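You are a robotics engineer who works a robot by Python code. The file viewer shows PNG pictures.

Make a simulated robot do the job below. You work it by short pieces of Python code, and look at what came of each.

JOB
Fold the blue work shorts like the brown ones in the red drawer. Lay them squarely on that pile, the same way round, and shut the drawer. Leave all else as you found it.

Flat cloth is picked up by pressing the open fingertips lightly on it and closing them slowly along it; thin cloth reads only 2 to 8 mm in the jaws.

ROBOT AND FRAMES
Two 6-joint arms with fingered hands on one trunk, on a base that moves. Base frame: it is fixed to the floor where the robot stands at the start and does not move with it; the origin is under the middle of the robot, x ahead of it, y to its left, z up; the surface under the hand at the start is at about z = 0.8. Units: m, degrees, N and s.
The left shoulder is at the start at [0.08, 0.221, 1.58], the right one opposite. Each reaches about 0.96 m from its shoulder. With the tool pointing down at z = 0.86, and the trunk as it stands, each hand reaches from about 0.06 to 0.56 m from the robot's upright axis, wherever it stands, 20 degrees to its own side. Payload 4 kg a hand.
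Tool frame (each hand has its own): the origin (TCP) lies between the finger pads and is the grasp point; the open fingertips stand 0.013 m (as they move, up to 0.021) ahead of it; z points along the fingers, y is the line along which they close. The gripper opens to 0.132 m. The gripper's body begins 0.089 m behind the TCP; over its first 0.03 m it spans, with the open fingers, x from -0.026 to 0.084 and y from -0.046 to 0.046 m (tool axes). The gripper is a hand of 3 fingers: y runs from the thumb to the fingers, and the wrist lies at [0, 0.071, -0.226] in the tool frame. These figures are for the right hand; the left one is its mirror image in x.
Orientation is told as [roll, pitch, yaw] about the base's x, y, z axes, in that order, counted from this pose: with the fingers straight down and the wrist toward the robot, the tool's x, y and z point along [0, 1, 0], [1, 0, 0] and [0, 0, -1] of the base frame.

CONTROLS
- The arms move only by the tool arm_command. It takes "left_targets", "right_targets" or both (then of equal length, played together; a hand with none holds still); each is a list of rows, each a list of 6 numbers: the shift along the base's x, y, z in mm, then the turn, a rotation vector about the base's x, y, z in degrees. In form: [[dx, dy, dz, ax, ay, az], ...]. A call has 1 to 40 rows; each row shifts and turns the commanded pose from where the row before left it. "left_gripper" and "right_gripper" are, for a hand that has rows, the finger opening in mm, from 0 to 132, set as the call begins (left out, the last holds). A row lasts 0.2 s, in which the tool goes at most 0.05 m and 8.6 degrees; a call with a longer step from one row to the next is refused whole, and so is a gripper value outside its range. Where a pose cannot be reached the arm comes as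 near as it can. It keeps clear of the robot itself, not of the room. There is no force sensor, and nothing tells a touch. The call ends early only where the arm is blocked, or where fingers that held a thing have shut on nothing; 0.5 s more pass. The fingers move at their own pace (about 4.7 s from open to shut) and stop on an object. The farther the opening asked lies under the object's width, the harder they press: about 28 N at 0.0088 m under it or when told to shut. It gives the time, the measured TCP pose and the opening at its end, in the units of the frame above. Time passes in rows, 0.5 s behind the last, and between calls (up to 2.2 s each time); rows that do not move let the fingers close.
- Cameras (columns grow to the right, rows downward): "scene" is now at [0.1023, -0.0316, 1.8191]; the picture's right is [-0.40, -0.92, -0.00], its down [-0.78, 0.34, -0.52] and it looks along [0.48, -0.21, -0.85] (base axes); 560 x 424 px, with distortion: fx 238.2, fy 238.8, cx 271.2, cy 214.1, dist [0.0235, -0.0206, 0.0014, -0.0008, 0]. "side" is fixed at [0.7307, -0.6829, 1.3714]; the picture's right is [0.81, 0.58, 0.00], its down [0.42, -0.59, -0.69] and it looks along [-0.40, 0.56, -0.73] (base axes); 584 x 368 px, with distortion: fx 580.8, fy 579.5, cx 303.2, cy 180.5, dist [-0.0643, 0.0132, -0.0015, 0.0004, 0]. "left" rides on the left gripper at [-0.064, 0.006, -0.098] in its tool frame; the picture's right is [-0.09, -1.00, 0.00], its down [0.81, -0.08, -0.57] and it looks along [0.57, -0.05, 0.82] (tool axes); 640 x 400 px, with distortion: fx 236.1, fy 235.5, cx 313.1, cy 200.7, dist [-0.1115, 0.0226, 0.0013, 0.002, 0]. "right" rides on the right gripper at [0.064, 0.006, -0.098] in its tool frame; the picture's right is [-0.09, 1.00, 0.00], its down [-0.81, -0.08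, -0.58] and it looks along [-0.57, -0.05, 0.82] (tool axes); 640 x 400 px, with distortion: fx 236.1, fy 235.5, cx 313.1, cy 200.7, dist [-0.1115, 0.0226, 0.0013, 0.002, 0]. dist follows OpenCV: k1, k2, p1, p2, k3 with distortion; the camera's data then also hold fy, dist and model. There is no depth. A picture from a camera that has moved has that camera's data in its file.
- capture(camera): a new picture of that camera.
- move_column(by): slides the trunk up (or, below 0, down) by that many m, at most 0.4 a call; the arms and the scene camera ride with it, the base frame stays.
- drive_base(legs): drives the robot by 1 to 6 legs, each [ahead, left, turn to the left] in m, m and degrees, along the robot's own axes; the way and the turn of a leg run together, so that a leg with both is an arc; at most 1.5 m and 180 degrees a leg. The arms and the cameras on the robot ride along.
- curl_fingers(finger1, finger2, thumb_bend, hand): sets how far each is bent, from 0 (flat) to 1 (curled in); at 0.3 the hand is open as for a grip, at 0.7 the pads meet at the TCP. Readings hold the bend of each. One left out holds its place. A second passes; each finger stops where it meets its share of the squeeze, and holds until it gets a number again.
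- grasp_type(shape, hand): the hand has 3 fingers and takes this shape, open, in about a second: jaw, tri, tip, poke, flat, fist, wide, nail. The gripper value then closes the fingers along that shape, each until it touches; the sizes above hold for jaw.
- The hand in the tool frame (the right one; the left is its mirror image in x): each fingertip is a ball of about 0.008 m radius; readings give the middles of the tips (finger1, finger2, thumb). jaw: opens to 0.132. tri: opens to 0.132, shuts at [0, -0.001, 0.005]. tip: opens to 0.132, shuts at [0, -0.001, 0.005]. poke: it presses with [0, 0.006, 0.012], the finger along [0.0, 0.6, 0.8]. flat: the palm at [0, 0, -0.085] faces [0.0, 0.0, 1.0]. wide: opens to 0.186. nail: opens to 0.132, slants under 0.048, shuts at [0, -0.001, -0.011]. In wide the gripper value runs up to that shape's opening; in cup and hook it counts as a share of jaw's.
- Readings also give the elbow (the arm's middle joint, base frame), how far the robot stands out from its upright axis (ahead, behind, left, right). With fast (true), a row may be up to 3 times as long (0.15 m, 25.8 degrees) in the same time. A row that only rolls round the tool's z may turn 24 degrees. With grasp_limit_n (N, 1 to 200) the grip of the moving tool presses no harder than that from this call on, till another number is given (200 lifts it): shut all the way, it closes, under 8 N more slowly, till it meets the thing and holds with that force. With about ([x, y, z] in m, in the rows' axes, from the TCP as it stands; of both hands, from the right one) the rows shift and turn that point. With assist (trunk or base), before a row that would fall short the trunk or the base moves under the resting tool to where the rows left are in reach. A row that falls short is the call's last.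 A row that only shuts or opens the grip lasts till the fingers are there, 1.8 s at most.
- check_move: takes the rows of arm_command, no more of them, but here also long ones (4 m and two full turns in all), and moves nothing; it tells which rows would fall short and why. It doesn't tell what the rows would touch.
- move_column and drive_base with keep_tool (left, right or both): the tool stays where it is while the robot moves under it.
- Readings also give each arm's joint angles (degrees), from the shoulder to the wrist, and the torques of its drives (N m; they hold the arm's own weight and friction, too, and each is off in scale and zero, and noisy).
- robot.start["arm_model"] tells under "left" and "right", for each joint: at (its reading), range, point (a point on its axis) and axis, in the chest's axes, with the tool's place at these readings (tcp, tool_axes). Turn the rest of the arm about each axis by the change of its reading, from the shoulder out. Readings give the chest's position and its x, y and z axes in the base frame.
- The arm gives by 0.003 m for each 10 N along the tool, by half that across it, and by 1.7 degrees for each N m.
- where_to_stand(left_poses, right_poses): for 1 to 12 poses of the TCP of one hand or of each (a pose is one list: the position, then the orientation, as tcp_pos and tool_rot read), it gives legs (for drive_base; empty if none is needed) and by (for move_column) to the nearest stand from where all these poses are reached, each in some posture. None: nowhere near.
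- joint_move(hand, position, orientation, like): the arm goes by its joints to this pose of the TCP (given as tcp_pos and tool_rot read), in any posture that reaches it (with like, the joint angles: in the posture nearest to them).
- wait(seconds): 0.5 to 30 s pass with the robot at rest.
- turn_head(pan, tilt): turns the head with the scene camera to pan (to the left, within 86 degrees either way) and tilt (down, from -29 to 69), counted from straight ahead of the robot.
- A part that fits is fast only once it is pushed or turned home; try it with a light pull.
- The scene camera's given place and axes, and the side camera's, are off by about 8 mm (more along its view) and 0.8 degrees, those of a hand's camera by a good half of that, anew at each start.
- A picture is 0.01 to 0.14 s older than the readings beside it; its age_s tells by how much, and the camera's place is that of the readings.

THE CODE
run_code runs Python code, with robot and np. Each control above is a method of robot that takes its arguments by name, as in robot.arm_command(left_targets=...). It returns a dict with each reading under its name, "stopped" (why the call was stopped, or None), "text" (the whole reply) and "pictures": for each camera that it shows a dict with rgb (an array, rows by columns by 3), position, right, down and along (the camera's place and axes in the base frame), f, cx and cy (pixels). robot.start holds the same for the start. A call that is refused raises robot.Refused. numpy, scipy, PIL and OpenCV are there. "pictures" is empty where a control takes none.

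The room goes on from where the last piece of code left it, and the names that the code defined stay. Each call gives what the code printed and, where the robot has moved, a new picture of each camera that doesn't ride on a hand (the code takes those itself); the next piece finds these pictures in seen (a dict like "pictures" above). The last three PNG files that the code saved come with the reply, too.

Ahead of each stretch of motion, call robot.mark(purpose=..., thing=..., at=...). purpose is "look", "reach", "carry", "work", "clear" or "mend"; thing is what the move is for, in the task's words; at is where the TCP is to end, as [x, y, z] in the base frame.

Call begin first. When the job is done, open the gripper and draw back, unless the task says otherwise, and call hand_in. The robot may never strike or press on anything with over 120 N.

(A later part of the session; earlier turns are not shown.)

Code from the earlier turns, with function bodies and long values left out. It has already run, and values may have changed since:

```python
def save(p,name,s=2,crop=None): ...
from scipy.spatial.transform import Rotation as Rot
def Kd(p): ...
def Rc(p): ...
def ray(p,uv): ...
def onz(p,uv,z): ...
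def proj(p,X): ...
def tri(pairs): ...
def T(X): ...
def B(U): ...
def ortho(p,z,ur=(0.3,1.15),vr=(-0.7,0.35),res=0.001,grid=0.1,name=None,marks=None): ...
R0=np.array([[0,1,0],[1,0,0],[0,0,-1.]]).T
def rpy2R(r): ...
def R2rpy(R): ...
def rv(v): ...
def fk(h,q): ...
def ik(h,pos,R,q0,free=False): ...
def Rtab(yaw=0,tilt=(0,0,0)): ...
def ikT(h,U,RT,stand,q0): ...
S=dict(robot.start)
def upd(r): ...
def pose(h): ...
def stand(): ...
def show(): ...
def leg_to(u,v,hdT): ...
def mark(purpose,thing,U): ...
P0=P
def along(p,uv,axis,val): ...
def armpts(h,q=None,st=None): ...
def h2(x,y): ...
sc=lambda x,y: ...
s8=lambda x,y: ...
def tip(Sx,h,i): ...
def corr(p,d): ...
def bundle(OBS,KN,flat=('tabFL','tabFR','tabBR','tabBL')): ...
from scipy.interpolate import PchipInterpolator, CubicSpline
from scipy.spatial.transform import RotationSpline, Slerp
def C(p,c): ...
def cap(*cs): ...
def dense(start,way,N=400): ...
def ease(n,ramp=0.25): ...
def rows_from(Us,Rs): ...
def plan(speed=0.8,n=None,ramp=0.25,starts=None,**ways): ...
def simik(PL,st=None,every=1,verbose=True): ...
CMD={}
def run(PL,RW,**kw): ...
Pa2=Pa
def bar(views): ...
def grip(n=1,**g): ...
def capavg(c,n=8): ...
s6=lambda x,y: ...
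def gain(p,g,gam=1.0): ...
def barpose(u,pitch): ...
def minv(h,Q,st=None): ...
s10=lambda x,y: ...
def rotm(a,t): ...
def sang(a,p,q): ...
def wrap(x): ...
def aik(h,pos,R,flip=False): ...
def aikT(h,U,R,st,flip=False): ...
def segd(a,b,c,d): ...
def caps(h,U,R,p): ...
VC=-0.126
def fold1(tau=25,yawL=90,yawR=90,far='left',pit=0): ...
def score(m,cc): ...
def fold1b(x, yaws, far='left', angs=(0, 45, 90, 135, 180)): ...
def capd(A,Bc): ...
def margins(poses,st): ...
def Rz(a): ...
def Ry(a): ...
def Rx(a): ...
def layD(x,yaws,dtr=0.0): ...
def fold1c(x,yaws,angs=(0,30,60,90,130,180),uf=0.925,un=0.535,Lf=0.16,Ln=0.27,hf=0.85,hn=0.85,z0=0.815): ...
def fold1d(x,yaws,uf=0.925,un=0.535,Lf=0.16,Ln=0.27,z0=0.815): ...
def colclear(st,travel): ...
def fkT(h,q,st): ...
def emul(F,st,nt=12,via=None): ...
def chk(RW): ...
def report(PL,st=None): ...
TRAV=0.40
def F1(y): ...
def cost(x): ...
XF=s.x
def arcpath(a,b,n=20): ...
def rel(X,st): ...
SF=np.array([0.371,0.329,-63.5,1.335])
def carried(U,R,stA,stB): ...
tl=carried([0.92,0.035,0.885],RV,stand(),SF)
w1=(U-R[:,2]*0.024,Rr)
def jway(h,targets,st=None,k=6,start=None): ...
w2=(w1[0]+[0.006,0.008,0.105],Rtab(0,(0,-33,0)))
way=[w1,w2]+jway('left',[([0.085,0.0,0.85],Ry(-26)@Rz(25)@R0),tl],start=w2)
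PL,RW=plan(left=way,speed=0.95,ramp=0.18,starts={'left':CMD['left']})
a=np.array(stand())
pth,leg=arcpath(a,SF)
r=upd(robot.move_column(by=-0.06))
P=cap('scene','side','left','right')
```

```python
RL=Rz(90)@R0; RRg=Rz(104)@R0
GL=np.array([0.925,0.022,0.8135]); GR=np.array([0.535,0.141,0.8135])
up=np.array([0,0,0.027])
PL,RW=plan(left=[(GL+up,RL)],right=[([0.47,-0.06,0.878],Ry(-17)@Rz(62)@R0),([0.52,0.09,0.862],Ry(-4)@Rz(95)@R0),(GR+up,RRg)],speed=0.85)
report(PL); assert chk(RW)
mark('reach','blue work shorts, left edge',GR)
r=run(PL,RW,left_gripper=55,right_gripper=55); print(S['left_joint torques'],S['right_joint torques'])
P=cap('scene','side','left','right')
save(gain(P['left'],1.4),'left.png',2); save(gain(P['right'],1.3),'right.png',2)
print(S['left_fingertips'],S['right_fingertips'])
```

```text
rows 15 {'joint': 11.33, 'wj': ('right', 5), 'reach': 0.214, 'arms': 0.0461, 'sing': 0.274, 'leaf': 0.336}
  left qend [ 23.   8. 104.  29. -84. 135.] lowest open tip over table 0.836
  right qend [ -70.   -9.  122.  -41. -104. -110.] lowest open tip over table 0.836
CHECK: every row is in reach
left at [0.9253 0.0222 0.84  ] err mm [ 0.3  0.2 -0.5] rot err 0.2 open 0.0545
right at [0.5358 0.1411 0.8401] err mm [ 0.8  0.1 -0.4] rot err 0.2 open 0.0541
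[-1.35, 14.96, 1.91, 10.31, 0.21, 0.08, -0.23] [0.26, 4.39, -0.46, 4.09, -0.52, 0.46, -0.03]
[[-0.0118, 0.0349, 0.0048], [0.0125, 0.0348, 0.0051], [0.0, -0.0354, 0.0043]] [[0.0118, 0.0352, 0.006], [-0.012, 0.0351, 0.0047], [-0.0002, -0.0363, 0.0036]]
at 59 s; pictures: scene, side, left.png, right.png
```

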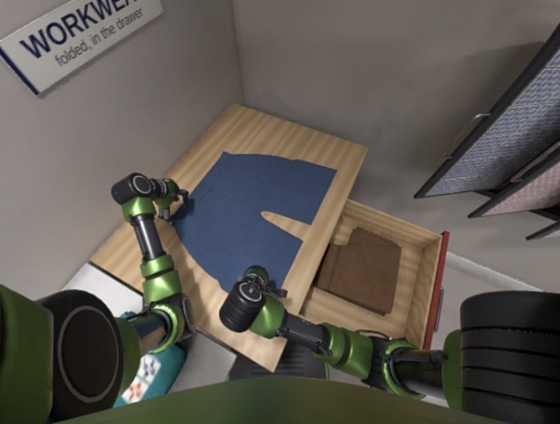

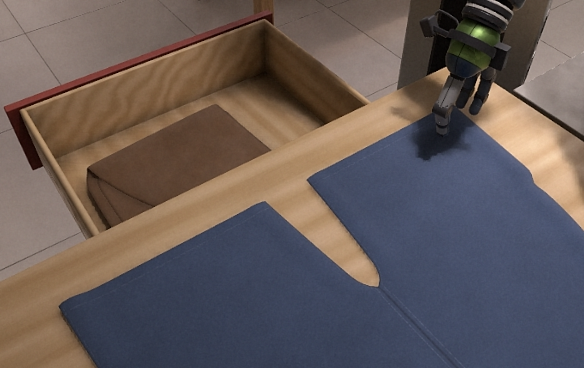

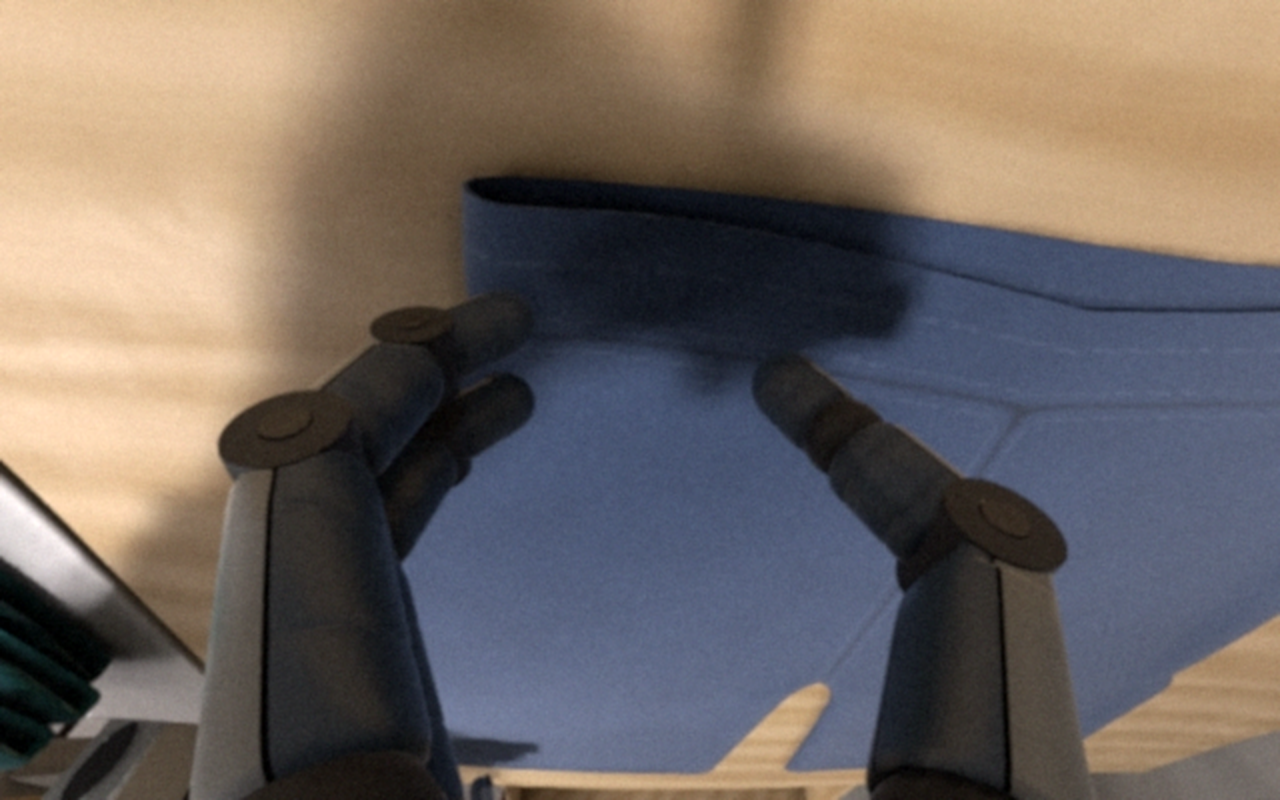

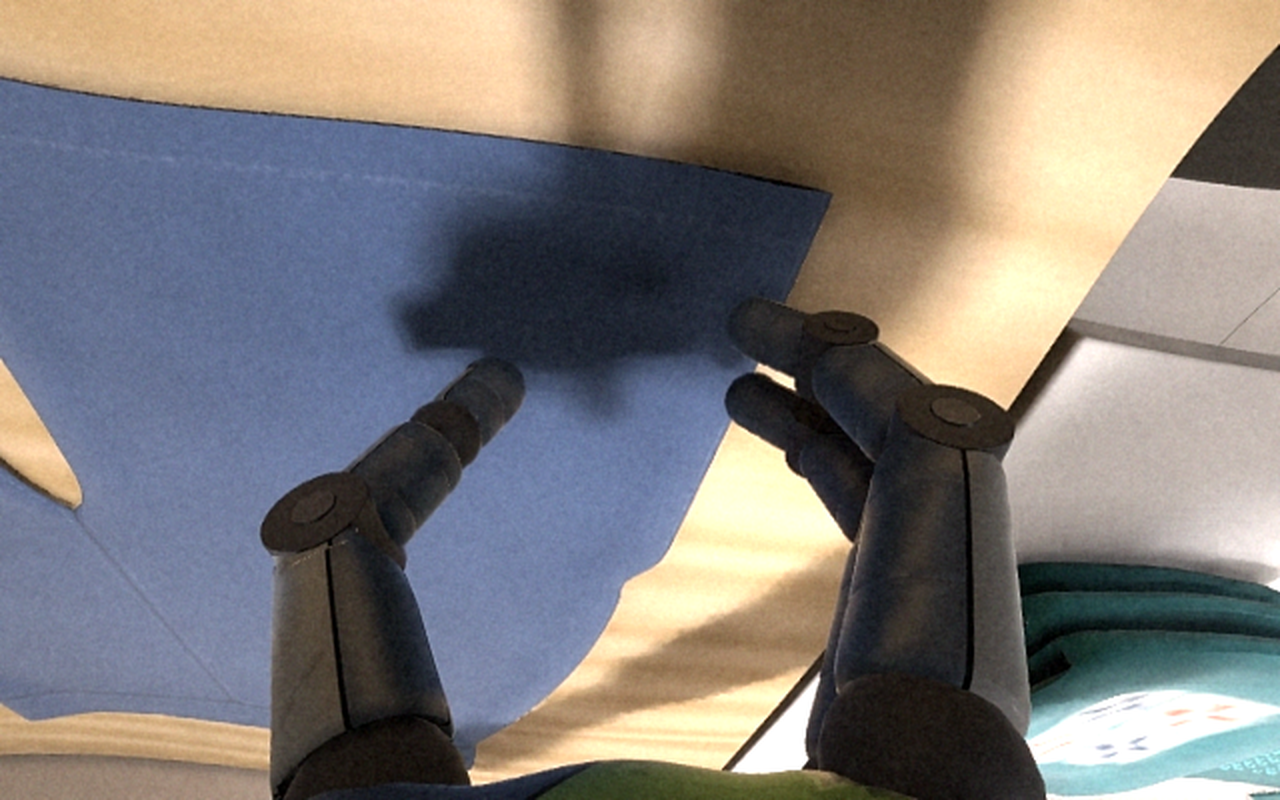

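```python
def tips(h): 
    U,R=pose(h); return np.array([U+R@np.array(t) for t in S[h+'_fingertips']])
print('right edge',T(onz(P['right'],[h2(832,193),h2(786,300),h2(727,430)],0.805)),'tips',tips('right'))
print('left edge',T(onz(P['left'],[h2(464,187),h2(467,295)],0.814)),'tips',tips('left'))
GR=GR+[0,-0.003,0]
PL,RW=plan(left=[(GL,RL)],right=[(GR,RRg)],n=5,starts=CMD)
r=run(PL,RW); print(S['left_joint torques'],S['right_joint torques'])
print(tips('left'),tips('right'),S['left_fingertips'],S['right_fingertips'],sep='\n')
P=cap('scene','side','left','right')
save(gain(P['left'],1.6),'left.png',2); save(gain(P['right'],1.5),'right.png',2)
```

```text
right edge [[0.4859 0.1928 0.805 ]
 [0.5194 0.1902 0.805 ]
 [0.5727 0.1857 0.805 ]] tips [[0.5159 0.1724 0.8341]
 [0.539  0.1781 0.8353]
 [0.5447 0.1059 0.8366]]
left edge [[0.9637 0.0693 0.814 ]
 [0.9349 0.071  0.814 ]] tips [[ 0.937   0.0571  0.8352]
 [ 0.9127  0.057   0.8348]
 [ 0.9253 -0.0132  0.8358]]
left at [0.9249 0.0225 0.8166] err mm [-0.1  0.5  3.1] rot err 0.4 open 0.0549
right at [0.5356 0.1393 0.8156] err mm [0.6 1.3 2.1] rot err 0.1 open 0.0543
[-2.06, 13.24, 3.09, 8.05, 0.03, -0.25, -0.15] [0.76, 3.27, -0.39, 2.93, -0.38, 0.46, -0.06]
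[[ 0.9366  0.0575  0.8119]
 [ 0.9123  0.0573  0.8114]
 [ 0.9251 -0.0129  0.8123]]
[[0.5156 0.1705 0.8097]
 [0.5387 0.1762 0.811 ]
 [0.5446 0.1041 0.8119]]
[[-0.0118, 0.0349, 0.0048], [0.0125, 0.0348, 0.0051], [0.0, -0.0354, 0.0043]]
[[0.0118, 0.0352, 0.006], [-0.012, 0.0351, 0.0047], [-0.0002, -0.0363, 0.0036]]
at 60 s; pictures: scene, side, left.png, right.png
```

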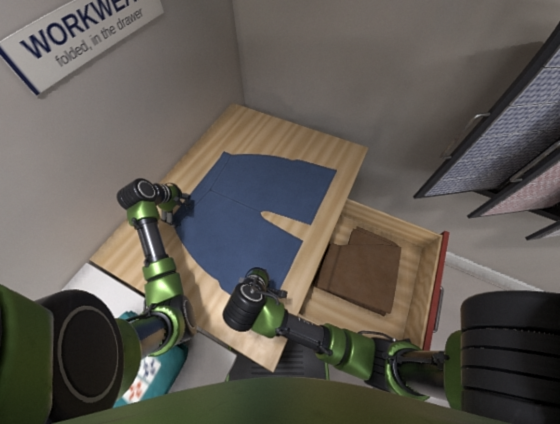

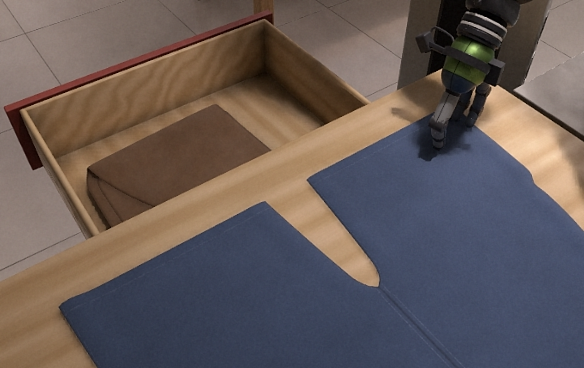

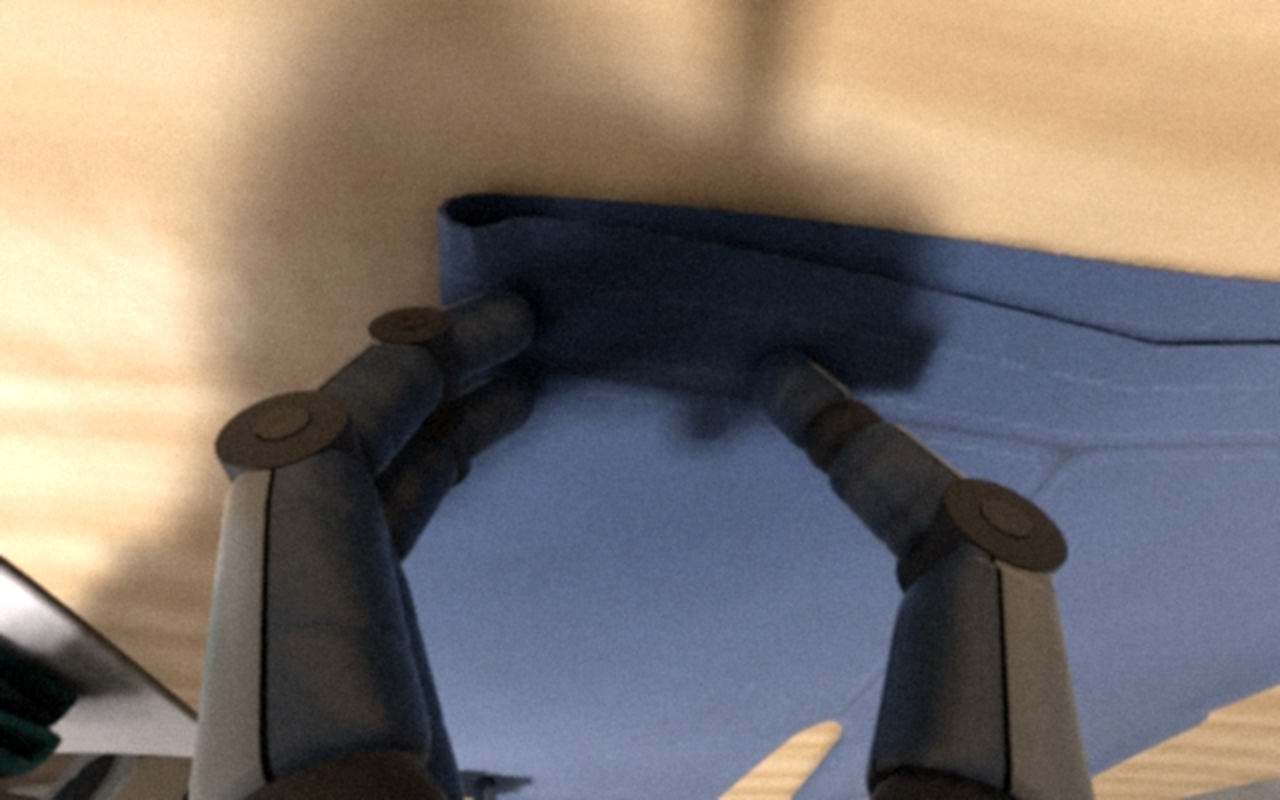

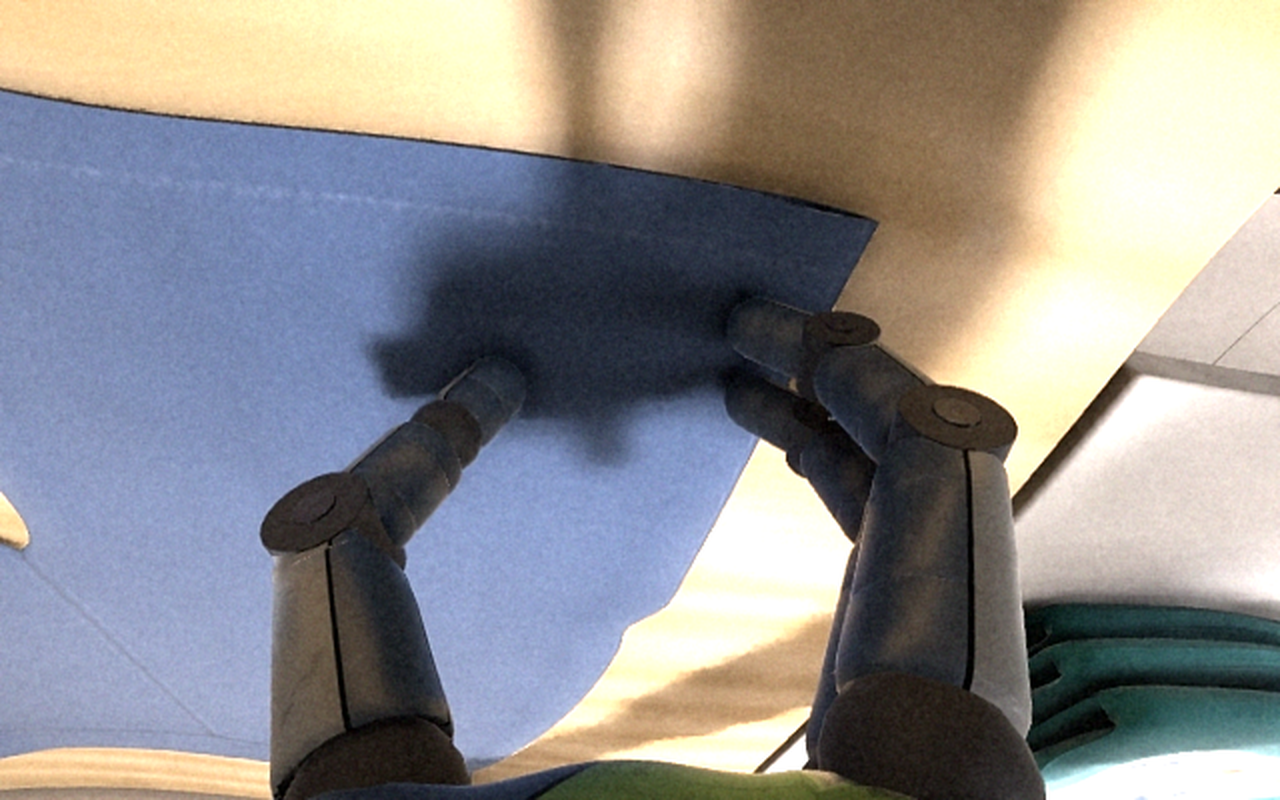

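```python
def pinch(shift,n=10,extra=2,**kw):
    PL={};RW={}
    for h,d in shift.items():
        U,R=CMD[h]; s=np.r_[np.linspace(0,1,n+1),np.ones(extra)]
        Us=U+np.outer(s,d); PL[h]=(Us,np.array([R]*len(s))); RW[h]=rows_from(*PL[h])
    return run(PL,RW,**{h+'_gripper':0 for h in shift},**kw)
mark('work','blue work shorts, left edge',GR-RRg[:,1]*0.025)
r=pinch({'left':-RL[:,1]*0.025,'right':-RRg[:,1]*0.025})
print(S['left_joint torques'],S['right_joint torques'],S['left_fingertips'],S['right_fingertips'],sep='\n')
P=cap('scene','side','left','right')
save(gain(P['left'],1.6),'left.png',2); save(gain(P['right'],1.5),'right.png',2)
```

```text
left at [ 0.9244 -0.0023  0.8175] err mm [-0.6  0.7  4. ] rot err 0.3 open 0.0011
right at [0.5422 0.1149 0.8164] err mm [1.2 1.2 2.9] rot err 0.3 open 0.0
[-1.15, 12.99, 2.5, 5.76, -0.18, 0.28, -0.38]
[0.76, 1.53, -0.25, 2.69, -0.54, -0.14, -0.19]
[[-0.0118, 0.0086, 0.0065], [0.0112, 0.0099, 0.0061], [-0.0003, -0.0118, 0.0048]]
[[0.0116, 0.0093, 0.0062], [-0.0122, 0.0092, 0.0055], [0.0006, -0.0117, 0.005]]
at 64 s; pictures: scene, side, left.png, right.png
```

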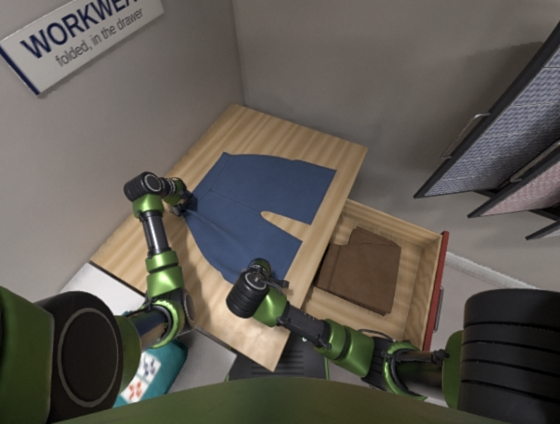

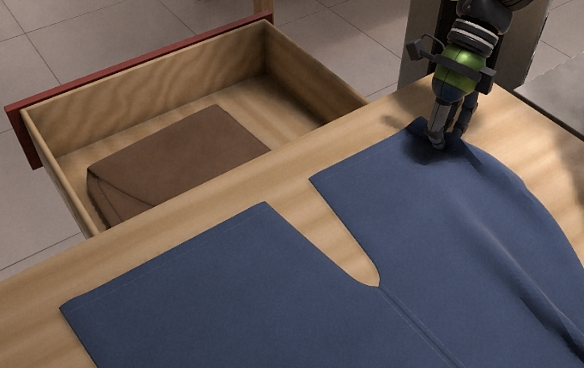

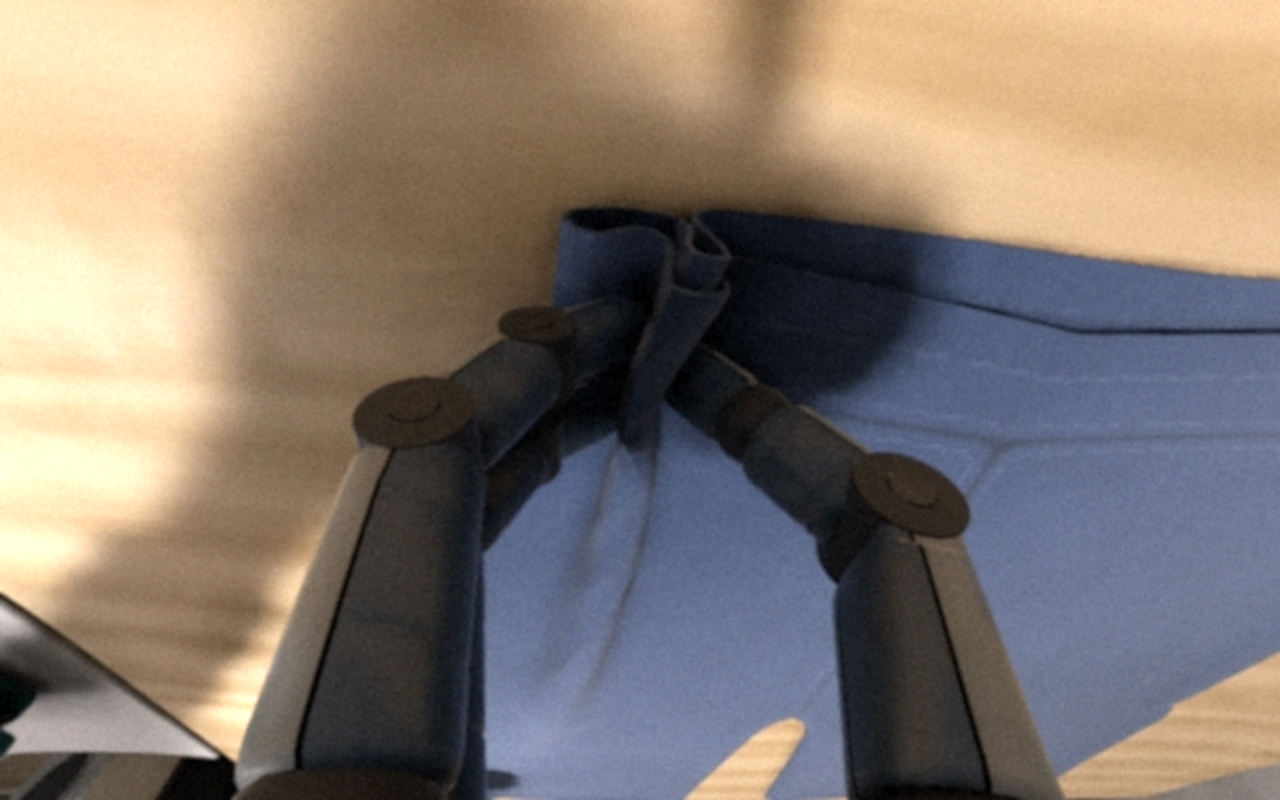

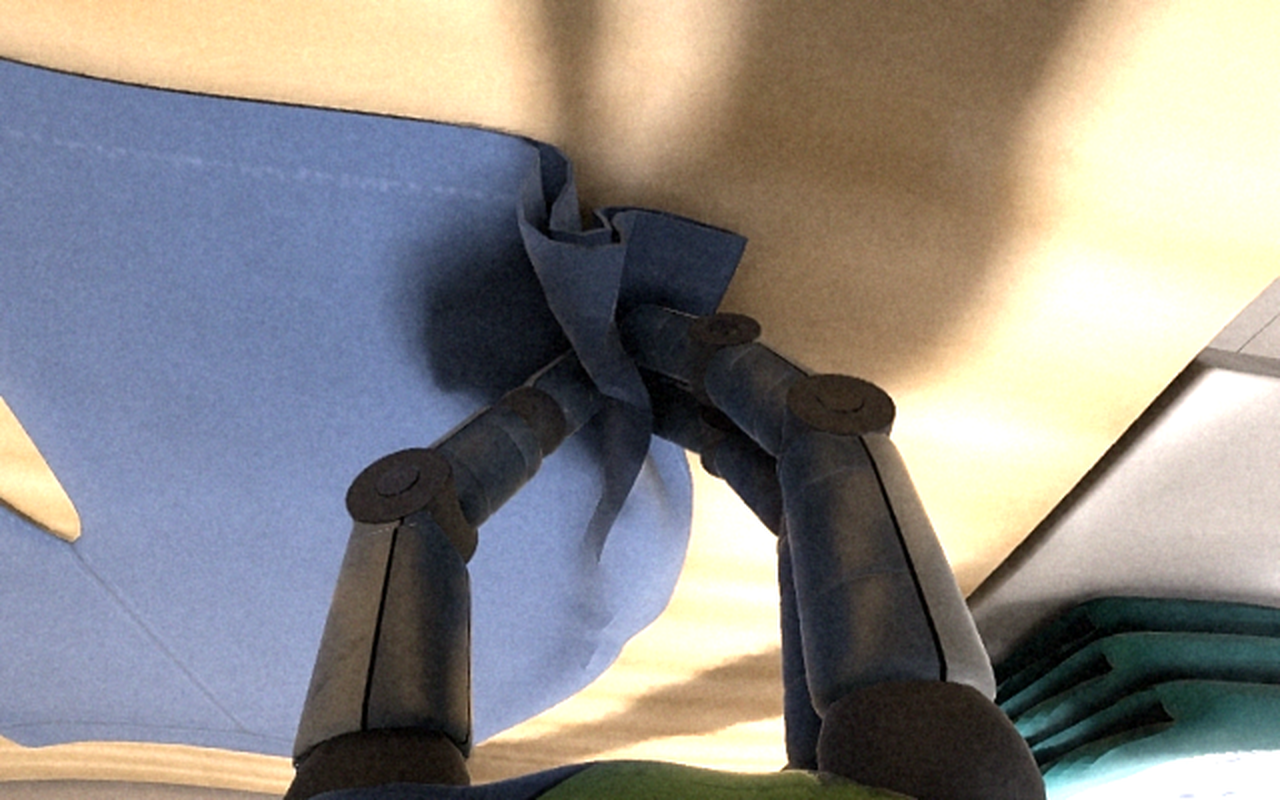

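```python
def arcw(c,s_,a):
    # a: 0..1 progress for the hands' turn
    l=(np.array([0.925,VC+0.122*c,0.816+0.122*s_]),Ry(-14*a*a)@Rx(6*a)@Rz(90)@R0)
    r_=(np.array([0.541,VC+0.238*c,0.816+0.238*s_]),Rx(20*a)@Rz(104-26*a)@R0)
    return l,r_
W=[arcw(0.9,0.17,0.03),arcw(0.6,0.42,0.15),arcw(0.05,0.68,0.42),arcw(-0.42,0.77,0.65)]
def plan2(W,n,starts,ramp=0.25):
    """both hands through paired waypoints at the same times"""
    hs=('left','right'); seq={h:[starts[h]]+[w[i] for w in W] for i,h in enumerate(hs)}
    seg=np.max([np.maximum(np.linalg.norm(np.diff([p_[0] for p_ in seq[h]],axis=0),axis=1)/0.05,[np.degrees(Rot.from_matrix(b[1]@a[1].T).magnitude())/8.6 for a,b in zip(seq[h],seq[h][1:])]) for h in hs],axis=0)+1e-3
    t=np.r_[0,np.cumsum(seg)]; t/=t[-1]; s=ease(n,ramp); PL={}
    for h in hs:
        PL[h]=(PchipInterpolator(t,np.array([p_[0] for p_ in seq[h]],float))(s),Slerp(t,Rot.from_matrix([p_[1] for p_ in seq[h]]))(s).as_matrix())
    return PL,{h:rows_from(*PL[h]) for h in hs}
PL,RW=plan2(W,18,CMD); report(PL); assert chk(RW)
mark('work','blue work shorts, lengthwise fold',[0.541,-0.356,0.83])
r=run(PL,RW); print(S['left_fingertips'],S['right_fingertips'],sep='\n')
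P=cap('scene','side','left','right')
save(gain(P['scene'],1.4),'scene.png',4,(130,110,400,340));save(gain(P['left'],1.6),'left.png',2); save(gain(P['right'],1.5),'right.png',2)
```

```text
rows 18 {'joint': 3.09, 'wj': ('right', 5), 'reach': 0.1074, 'arms': 0.0572, 'sing': 0.316, 'leaf': 0.338}
  left qend [  4.  34.  76.  14. -77. 148.] lowest open tip over table 0.808
  right qend [ -15.   31.  100.  -20. -110. -146.] lowest open tip over table 0.808
CHECK: every row is in reach
left at [ 0.9249 -0.1776  0.9093] err mm [-0.1 -0.4 -0.6] rot err 0.4 open 0.0027
right at [ 0.5425 -0.2262  0.9985] err mm [ 1.5 -0.2 -0.8] rot err 0.1 open 0.0015
[[-0.0122, 0.0079, 0.0049], [0.0121, 0.0085, 0.0052], [0.0, -0.0098, 0.004]]
[[0.0119, 0.0061, 0.0038], [-0.0124, 0.0068, 0.0042], [-0.0004, -0.0076, 0.003]]
at 69 s; pictures: scene, side, scene.png, left.png, right.png
```

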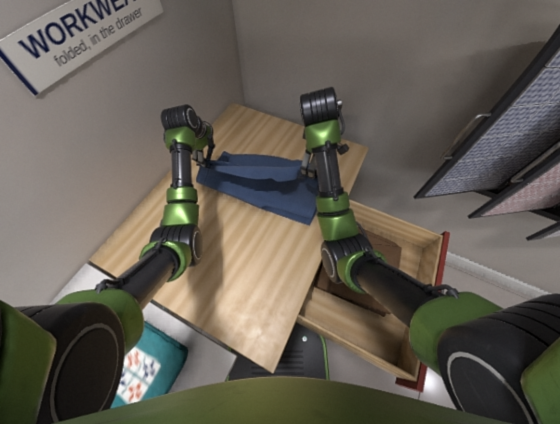

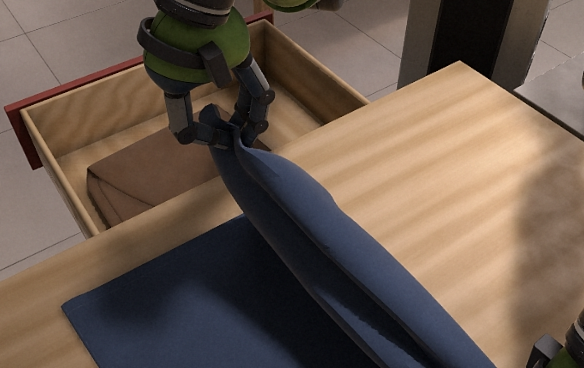

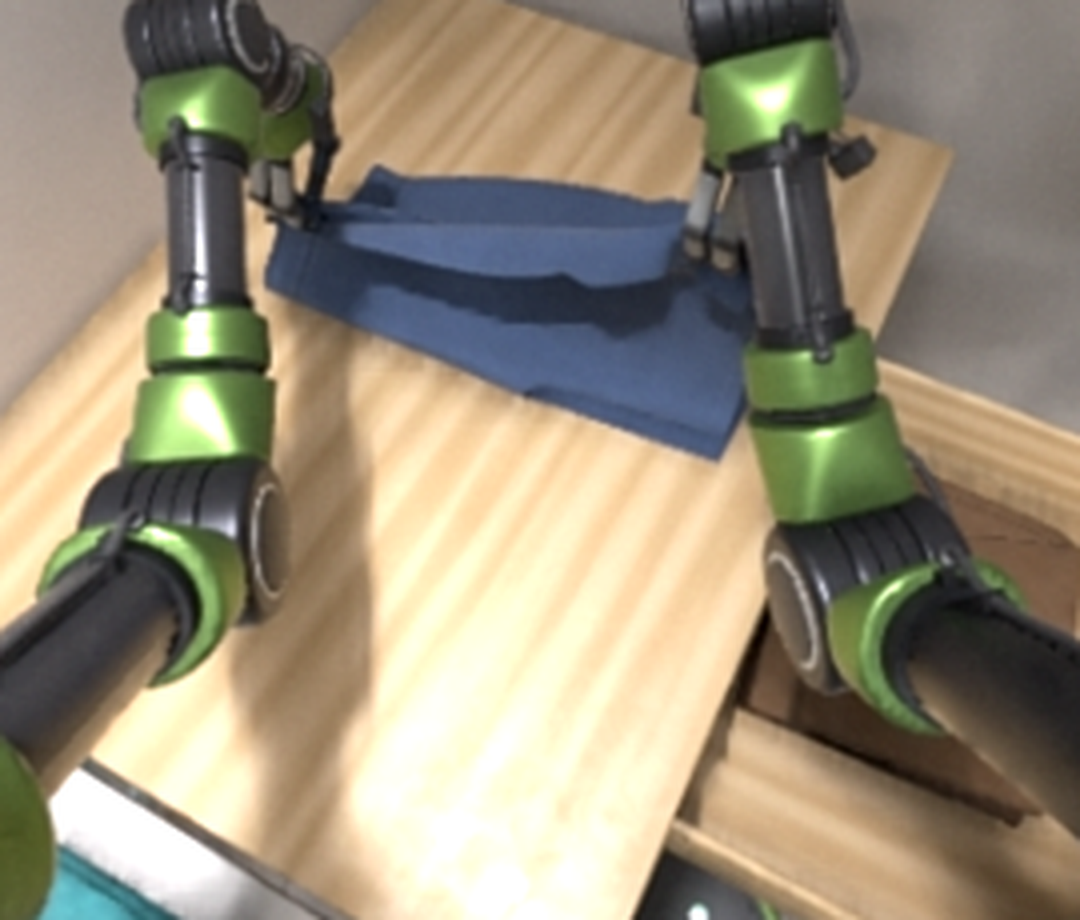

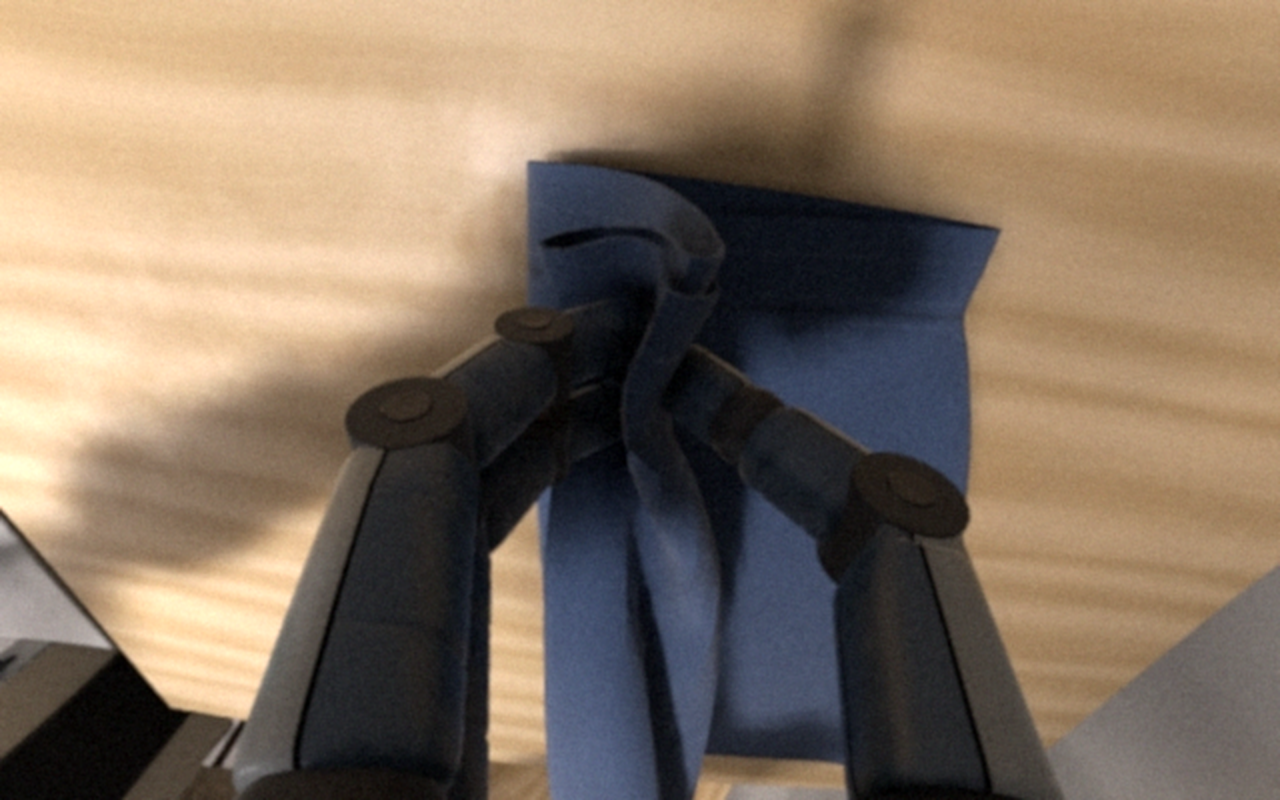

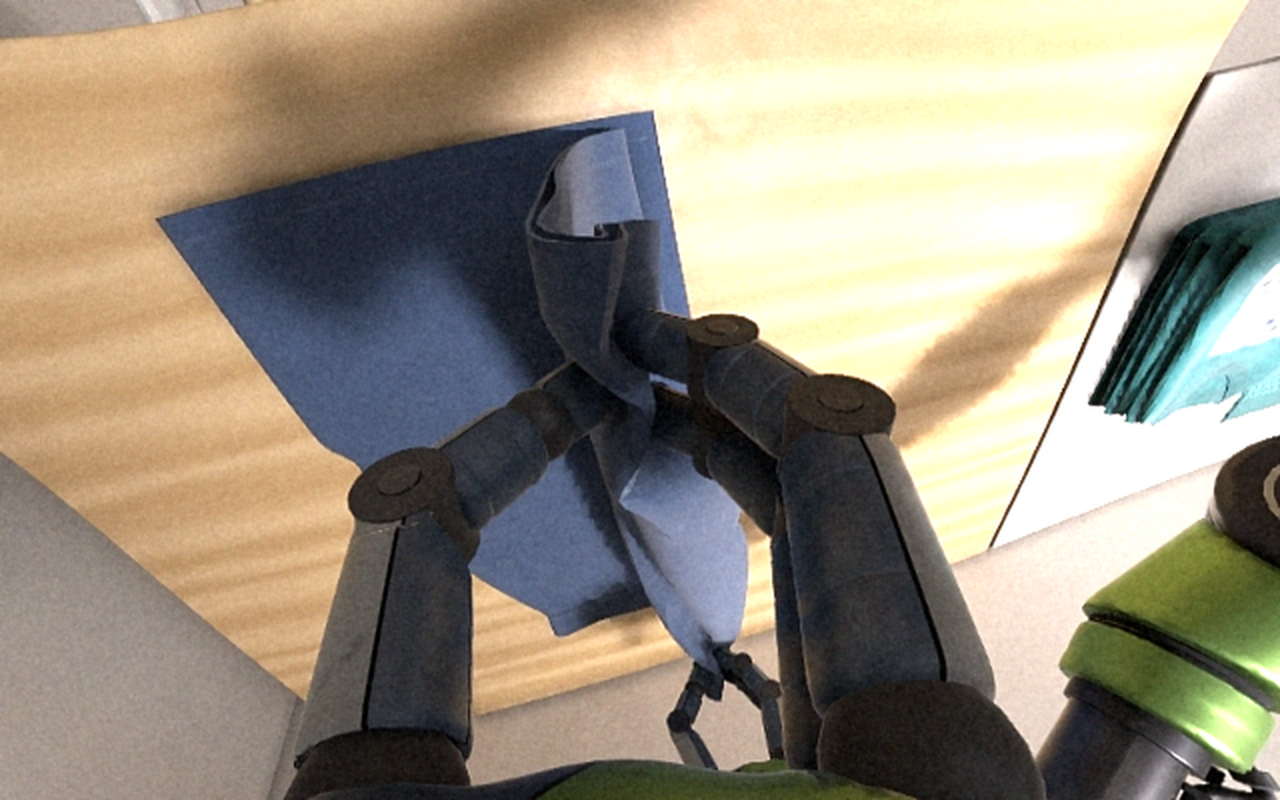

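```python
P8=P
s4=lambda x,y:(130+x/4-.375,110+y/4-.375)
print('lower leg inner/outer',T(onz(P['right'],[h2(652,111),h2(158,217)],0.805)))
print('upper leg inner',T(onz(P['right'],[h2(623,130),h2(640,218)],0.811)))
print('waist fold / right corner',T(onz(P['left'],[h2(528,161),h2(530,300)],0.812)),T(onz(P['left'],[h2(1000,229)],0.812)))
ortho(gain(P['scene'],1.5),0.808,ur=(0.42,1.02),vr=(-0.5,0.0),res=0.0006,grid=0.05,name='o_scene.png')
st=stand()
for ro,pi,z in [(6,-14,0.83),(15,-20,0.83),(25,-25,0.83),(15,-20,0.85)]:
    print('left',ro,pi,margins([{'left':(np.array([0.925,-0.239,z]),Ry(pi)@Rx(ro)@Rz(90)@R0)}],st))
for ro,pi in [(20,0),(30,0),(30,-10),(40,-15)]:
    print('right',ro,pi,margins([{'right':(np.array([0.541,-0.356,0.83]),Ry(pi)@Rx(ro)@Rz(78)@R0)}],st))
```

```text
lower leg inner/outer [[ 0.49   -0.1581  0.805 ]
 [ 0.4865 -0.4382  0.805 ]]
upper leg inner [[ 0.4969 -0.1776  0.811 ]
 [ 0.5475 -0.1743  0.811 ]]
waist fold / right corner [[ 0.9693 -0.1256  0.812 ]
 [ 0.9125 -0.1271  0.812 ]] [ 0.9672 -0.3187  0.812 ]
left 6 -14 {'joint': 22.7, 'wj': ('left', 6), 'reach': 0.0375, 'arms': 1000000000.0, 'sing': 0.618, 'leaf': 1000000000.0}
left 15 -20 {'joint': 15.09, 'wj': ('left', 6), 'reach': 0.0145, 'arms': 1000000000.0, 'sing': 0.642, 'leaf': 1000000000.0}
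left 25 -25 {'joint': 3.98, 'wj': ('left', 6), 'reach': -0.0188, 'arms': 1000000000.0, 'sing': 0.674, 'leaf': 1000000000.0}
left 15 -20 {'joint': 15.88, 'wj': ('left', 6), 'reach': 0.0225, 'arms': 1000000000.0, 'sing': 0.642, 'leaf': 1000000000.0}
right 20 0 {'joint': 37.21, 'wj': ('right', 6), 'reach': 0.0238, 'arms': 1000000000.0, 'sing': 0.638, 'leaf': 0.27}
right 30 0 {'joint': 36.24, 'wj': ('right', 6), 'reach': -0.0103, 'arms': 1000000000.0, 'sing': 0.672, 'leaf': 0.264}
right 30 -10 {'joint': 30.95, 'wj': ('right', 6), 'reach': 0.0074, 'arms': 1000000000.0, 'sing': 0.653, 'leaf': 0.243}
right 40 -15 {'joint': 23.93, 'wj': ('right', 6), 'reach': -0.0241, 'arms': 1000000000.0, 'sing': 0.68, 'leaf': 0.22}
at 69 s; pictures: o_scene.png
```

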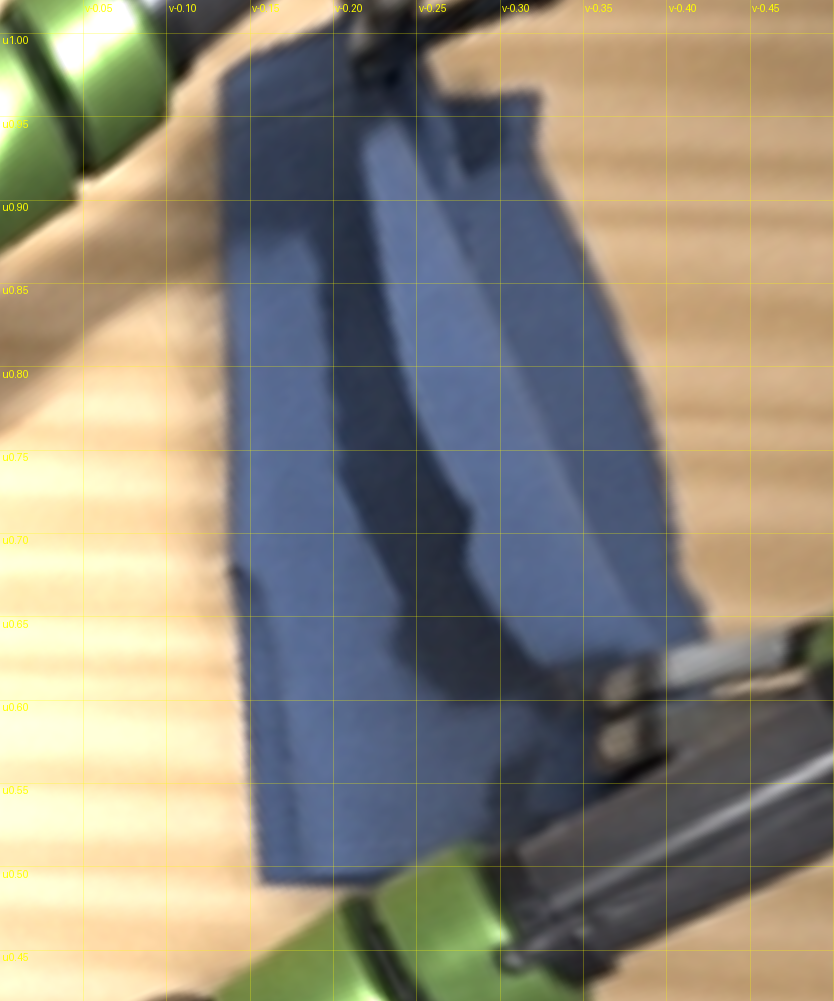

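```python
def lw(vl,zl,vr,zr,a):
    return ((np.array([0.925,vl,zl]),Ry(-6-11*a)@Rx(4+7*a)@Rz(90)@R0),(np.array([0.539,vr,zr]),Ry(-4*a)@Rx(13+10*a)@Rz(87-9*a)@R0))
W=[lw(-0.208,0.878,-0.285,0.935,0.35),lw(-0.228,0.85,-0.333,0.872,0.75),lw(-0.238,0.833,-0.351,0.834,1)]
PL,RW=plan2(W,12,CMD); report(PL); assert chk(RW)
r=run(PL,RW); print(S['left_fingertips'],S['right_fingertips'],sep='\n')
P=cap('scene','side','left','right')
ortho(gain(P['scene'],1.5),0.81,ur=(0.42,1.02),vr=(-0.5,0.0),res=0.0006,grid=0.05,name='o_scene.png');save(gain(P['left'],1.6),'left.png',2); save(gain(P['right'],1.5),'right.png',2)
```

```text
rows 12 {'joint': 4.17, 'wj': ('right', 5), 'reach': 0.0273, 'arms': 0.2087, 'sing': 0.503, 'leaf': 0.261}
  left qend [ -3.  44.  46.  -3. -57. 153.] lowest open tip over table 0.815
  right qend [  -4.   45.   46.  -12.  -79. -137.] lowest open tip over table 0.8
CHECK: every row is in reach
left at [ 0.9239 -0.2397  0.8323] err mm [-1.1 -1.7 -0.7] rot err 0.4 open 0.0027
right at [ 0.5407 -0.3516  0.8333] err mm [ 1.7 -0.6 -0.7] rot err 0.3 open 0.0015
[[-0.0122, 0.0079, 0.0049], [0.0121, 0.0085, 0.0052], [-0.0001, -0.0098, 0.0027]]
[[0.0119, 0.0061, 0.0038], [-0.0118, 0.0075, 0.0044], [-0.0004, -0.0076, 0.003]]
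at 72 s; pictures: scene, side, o_scene.png, left.png, right.png
```

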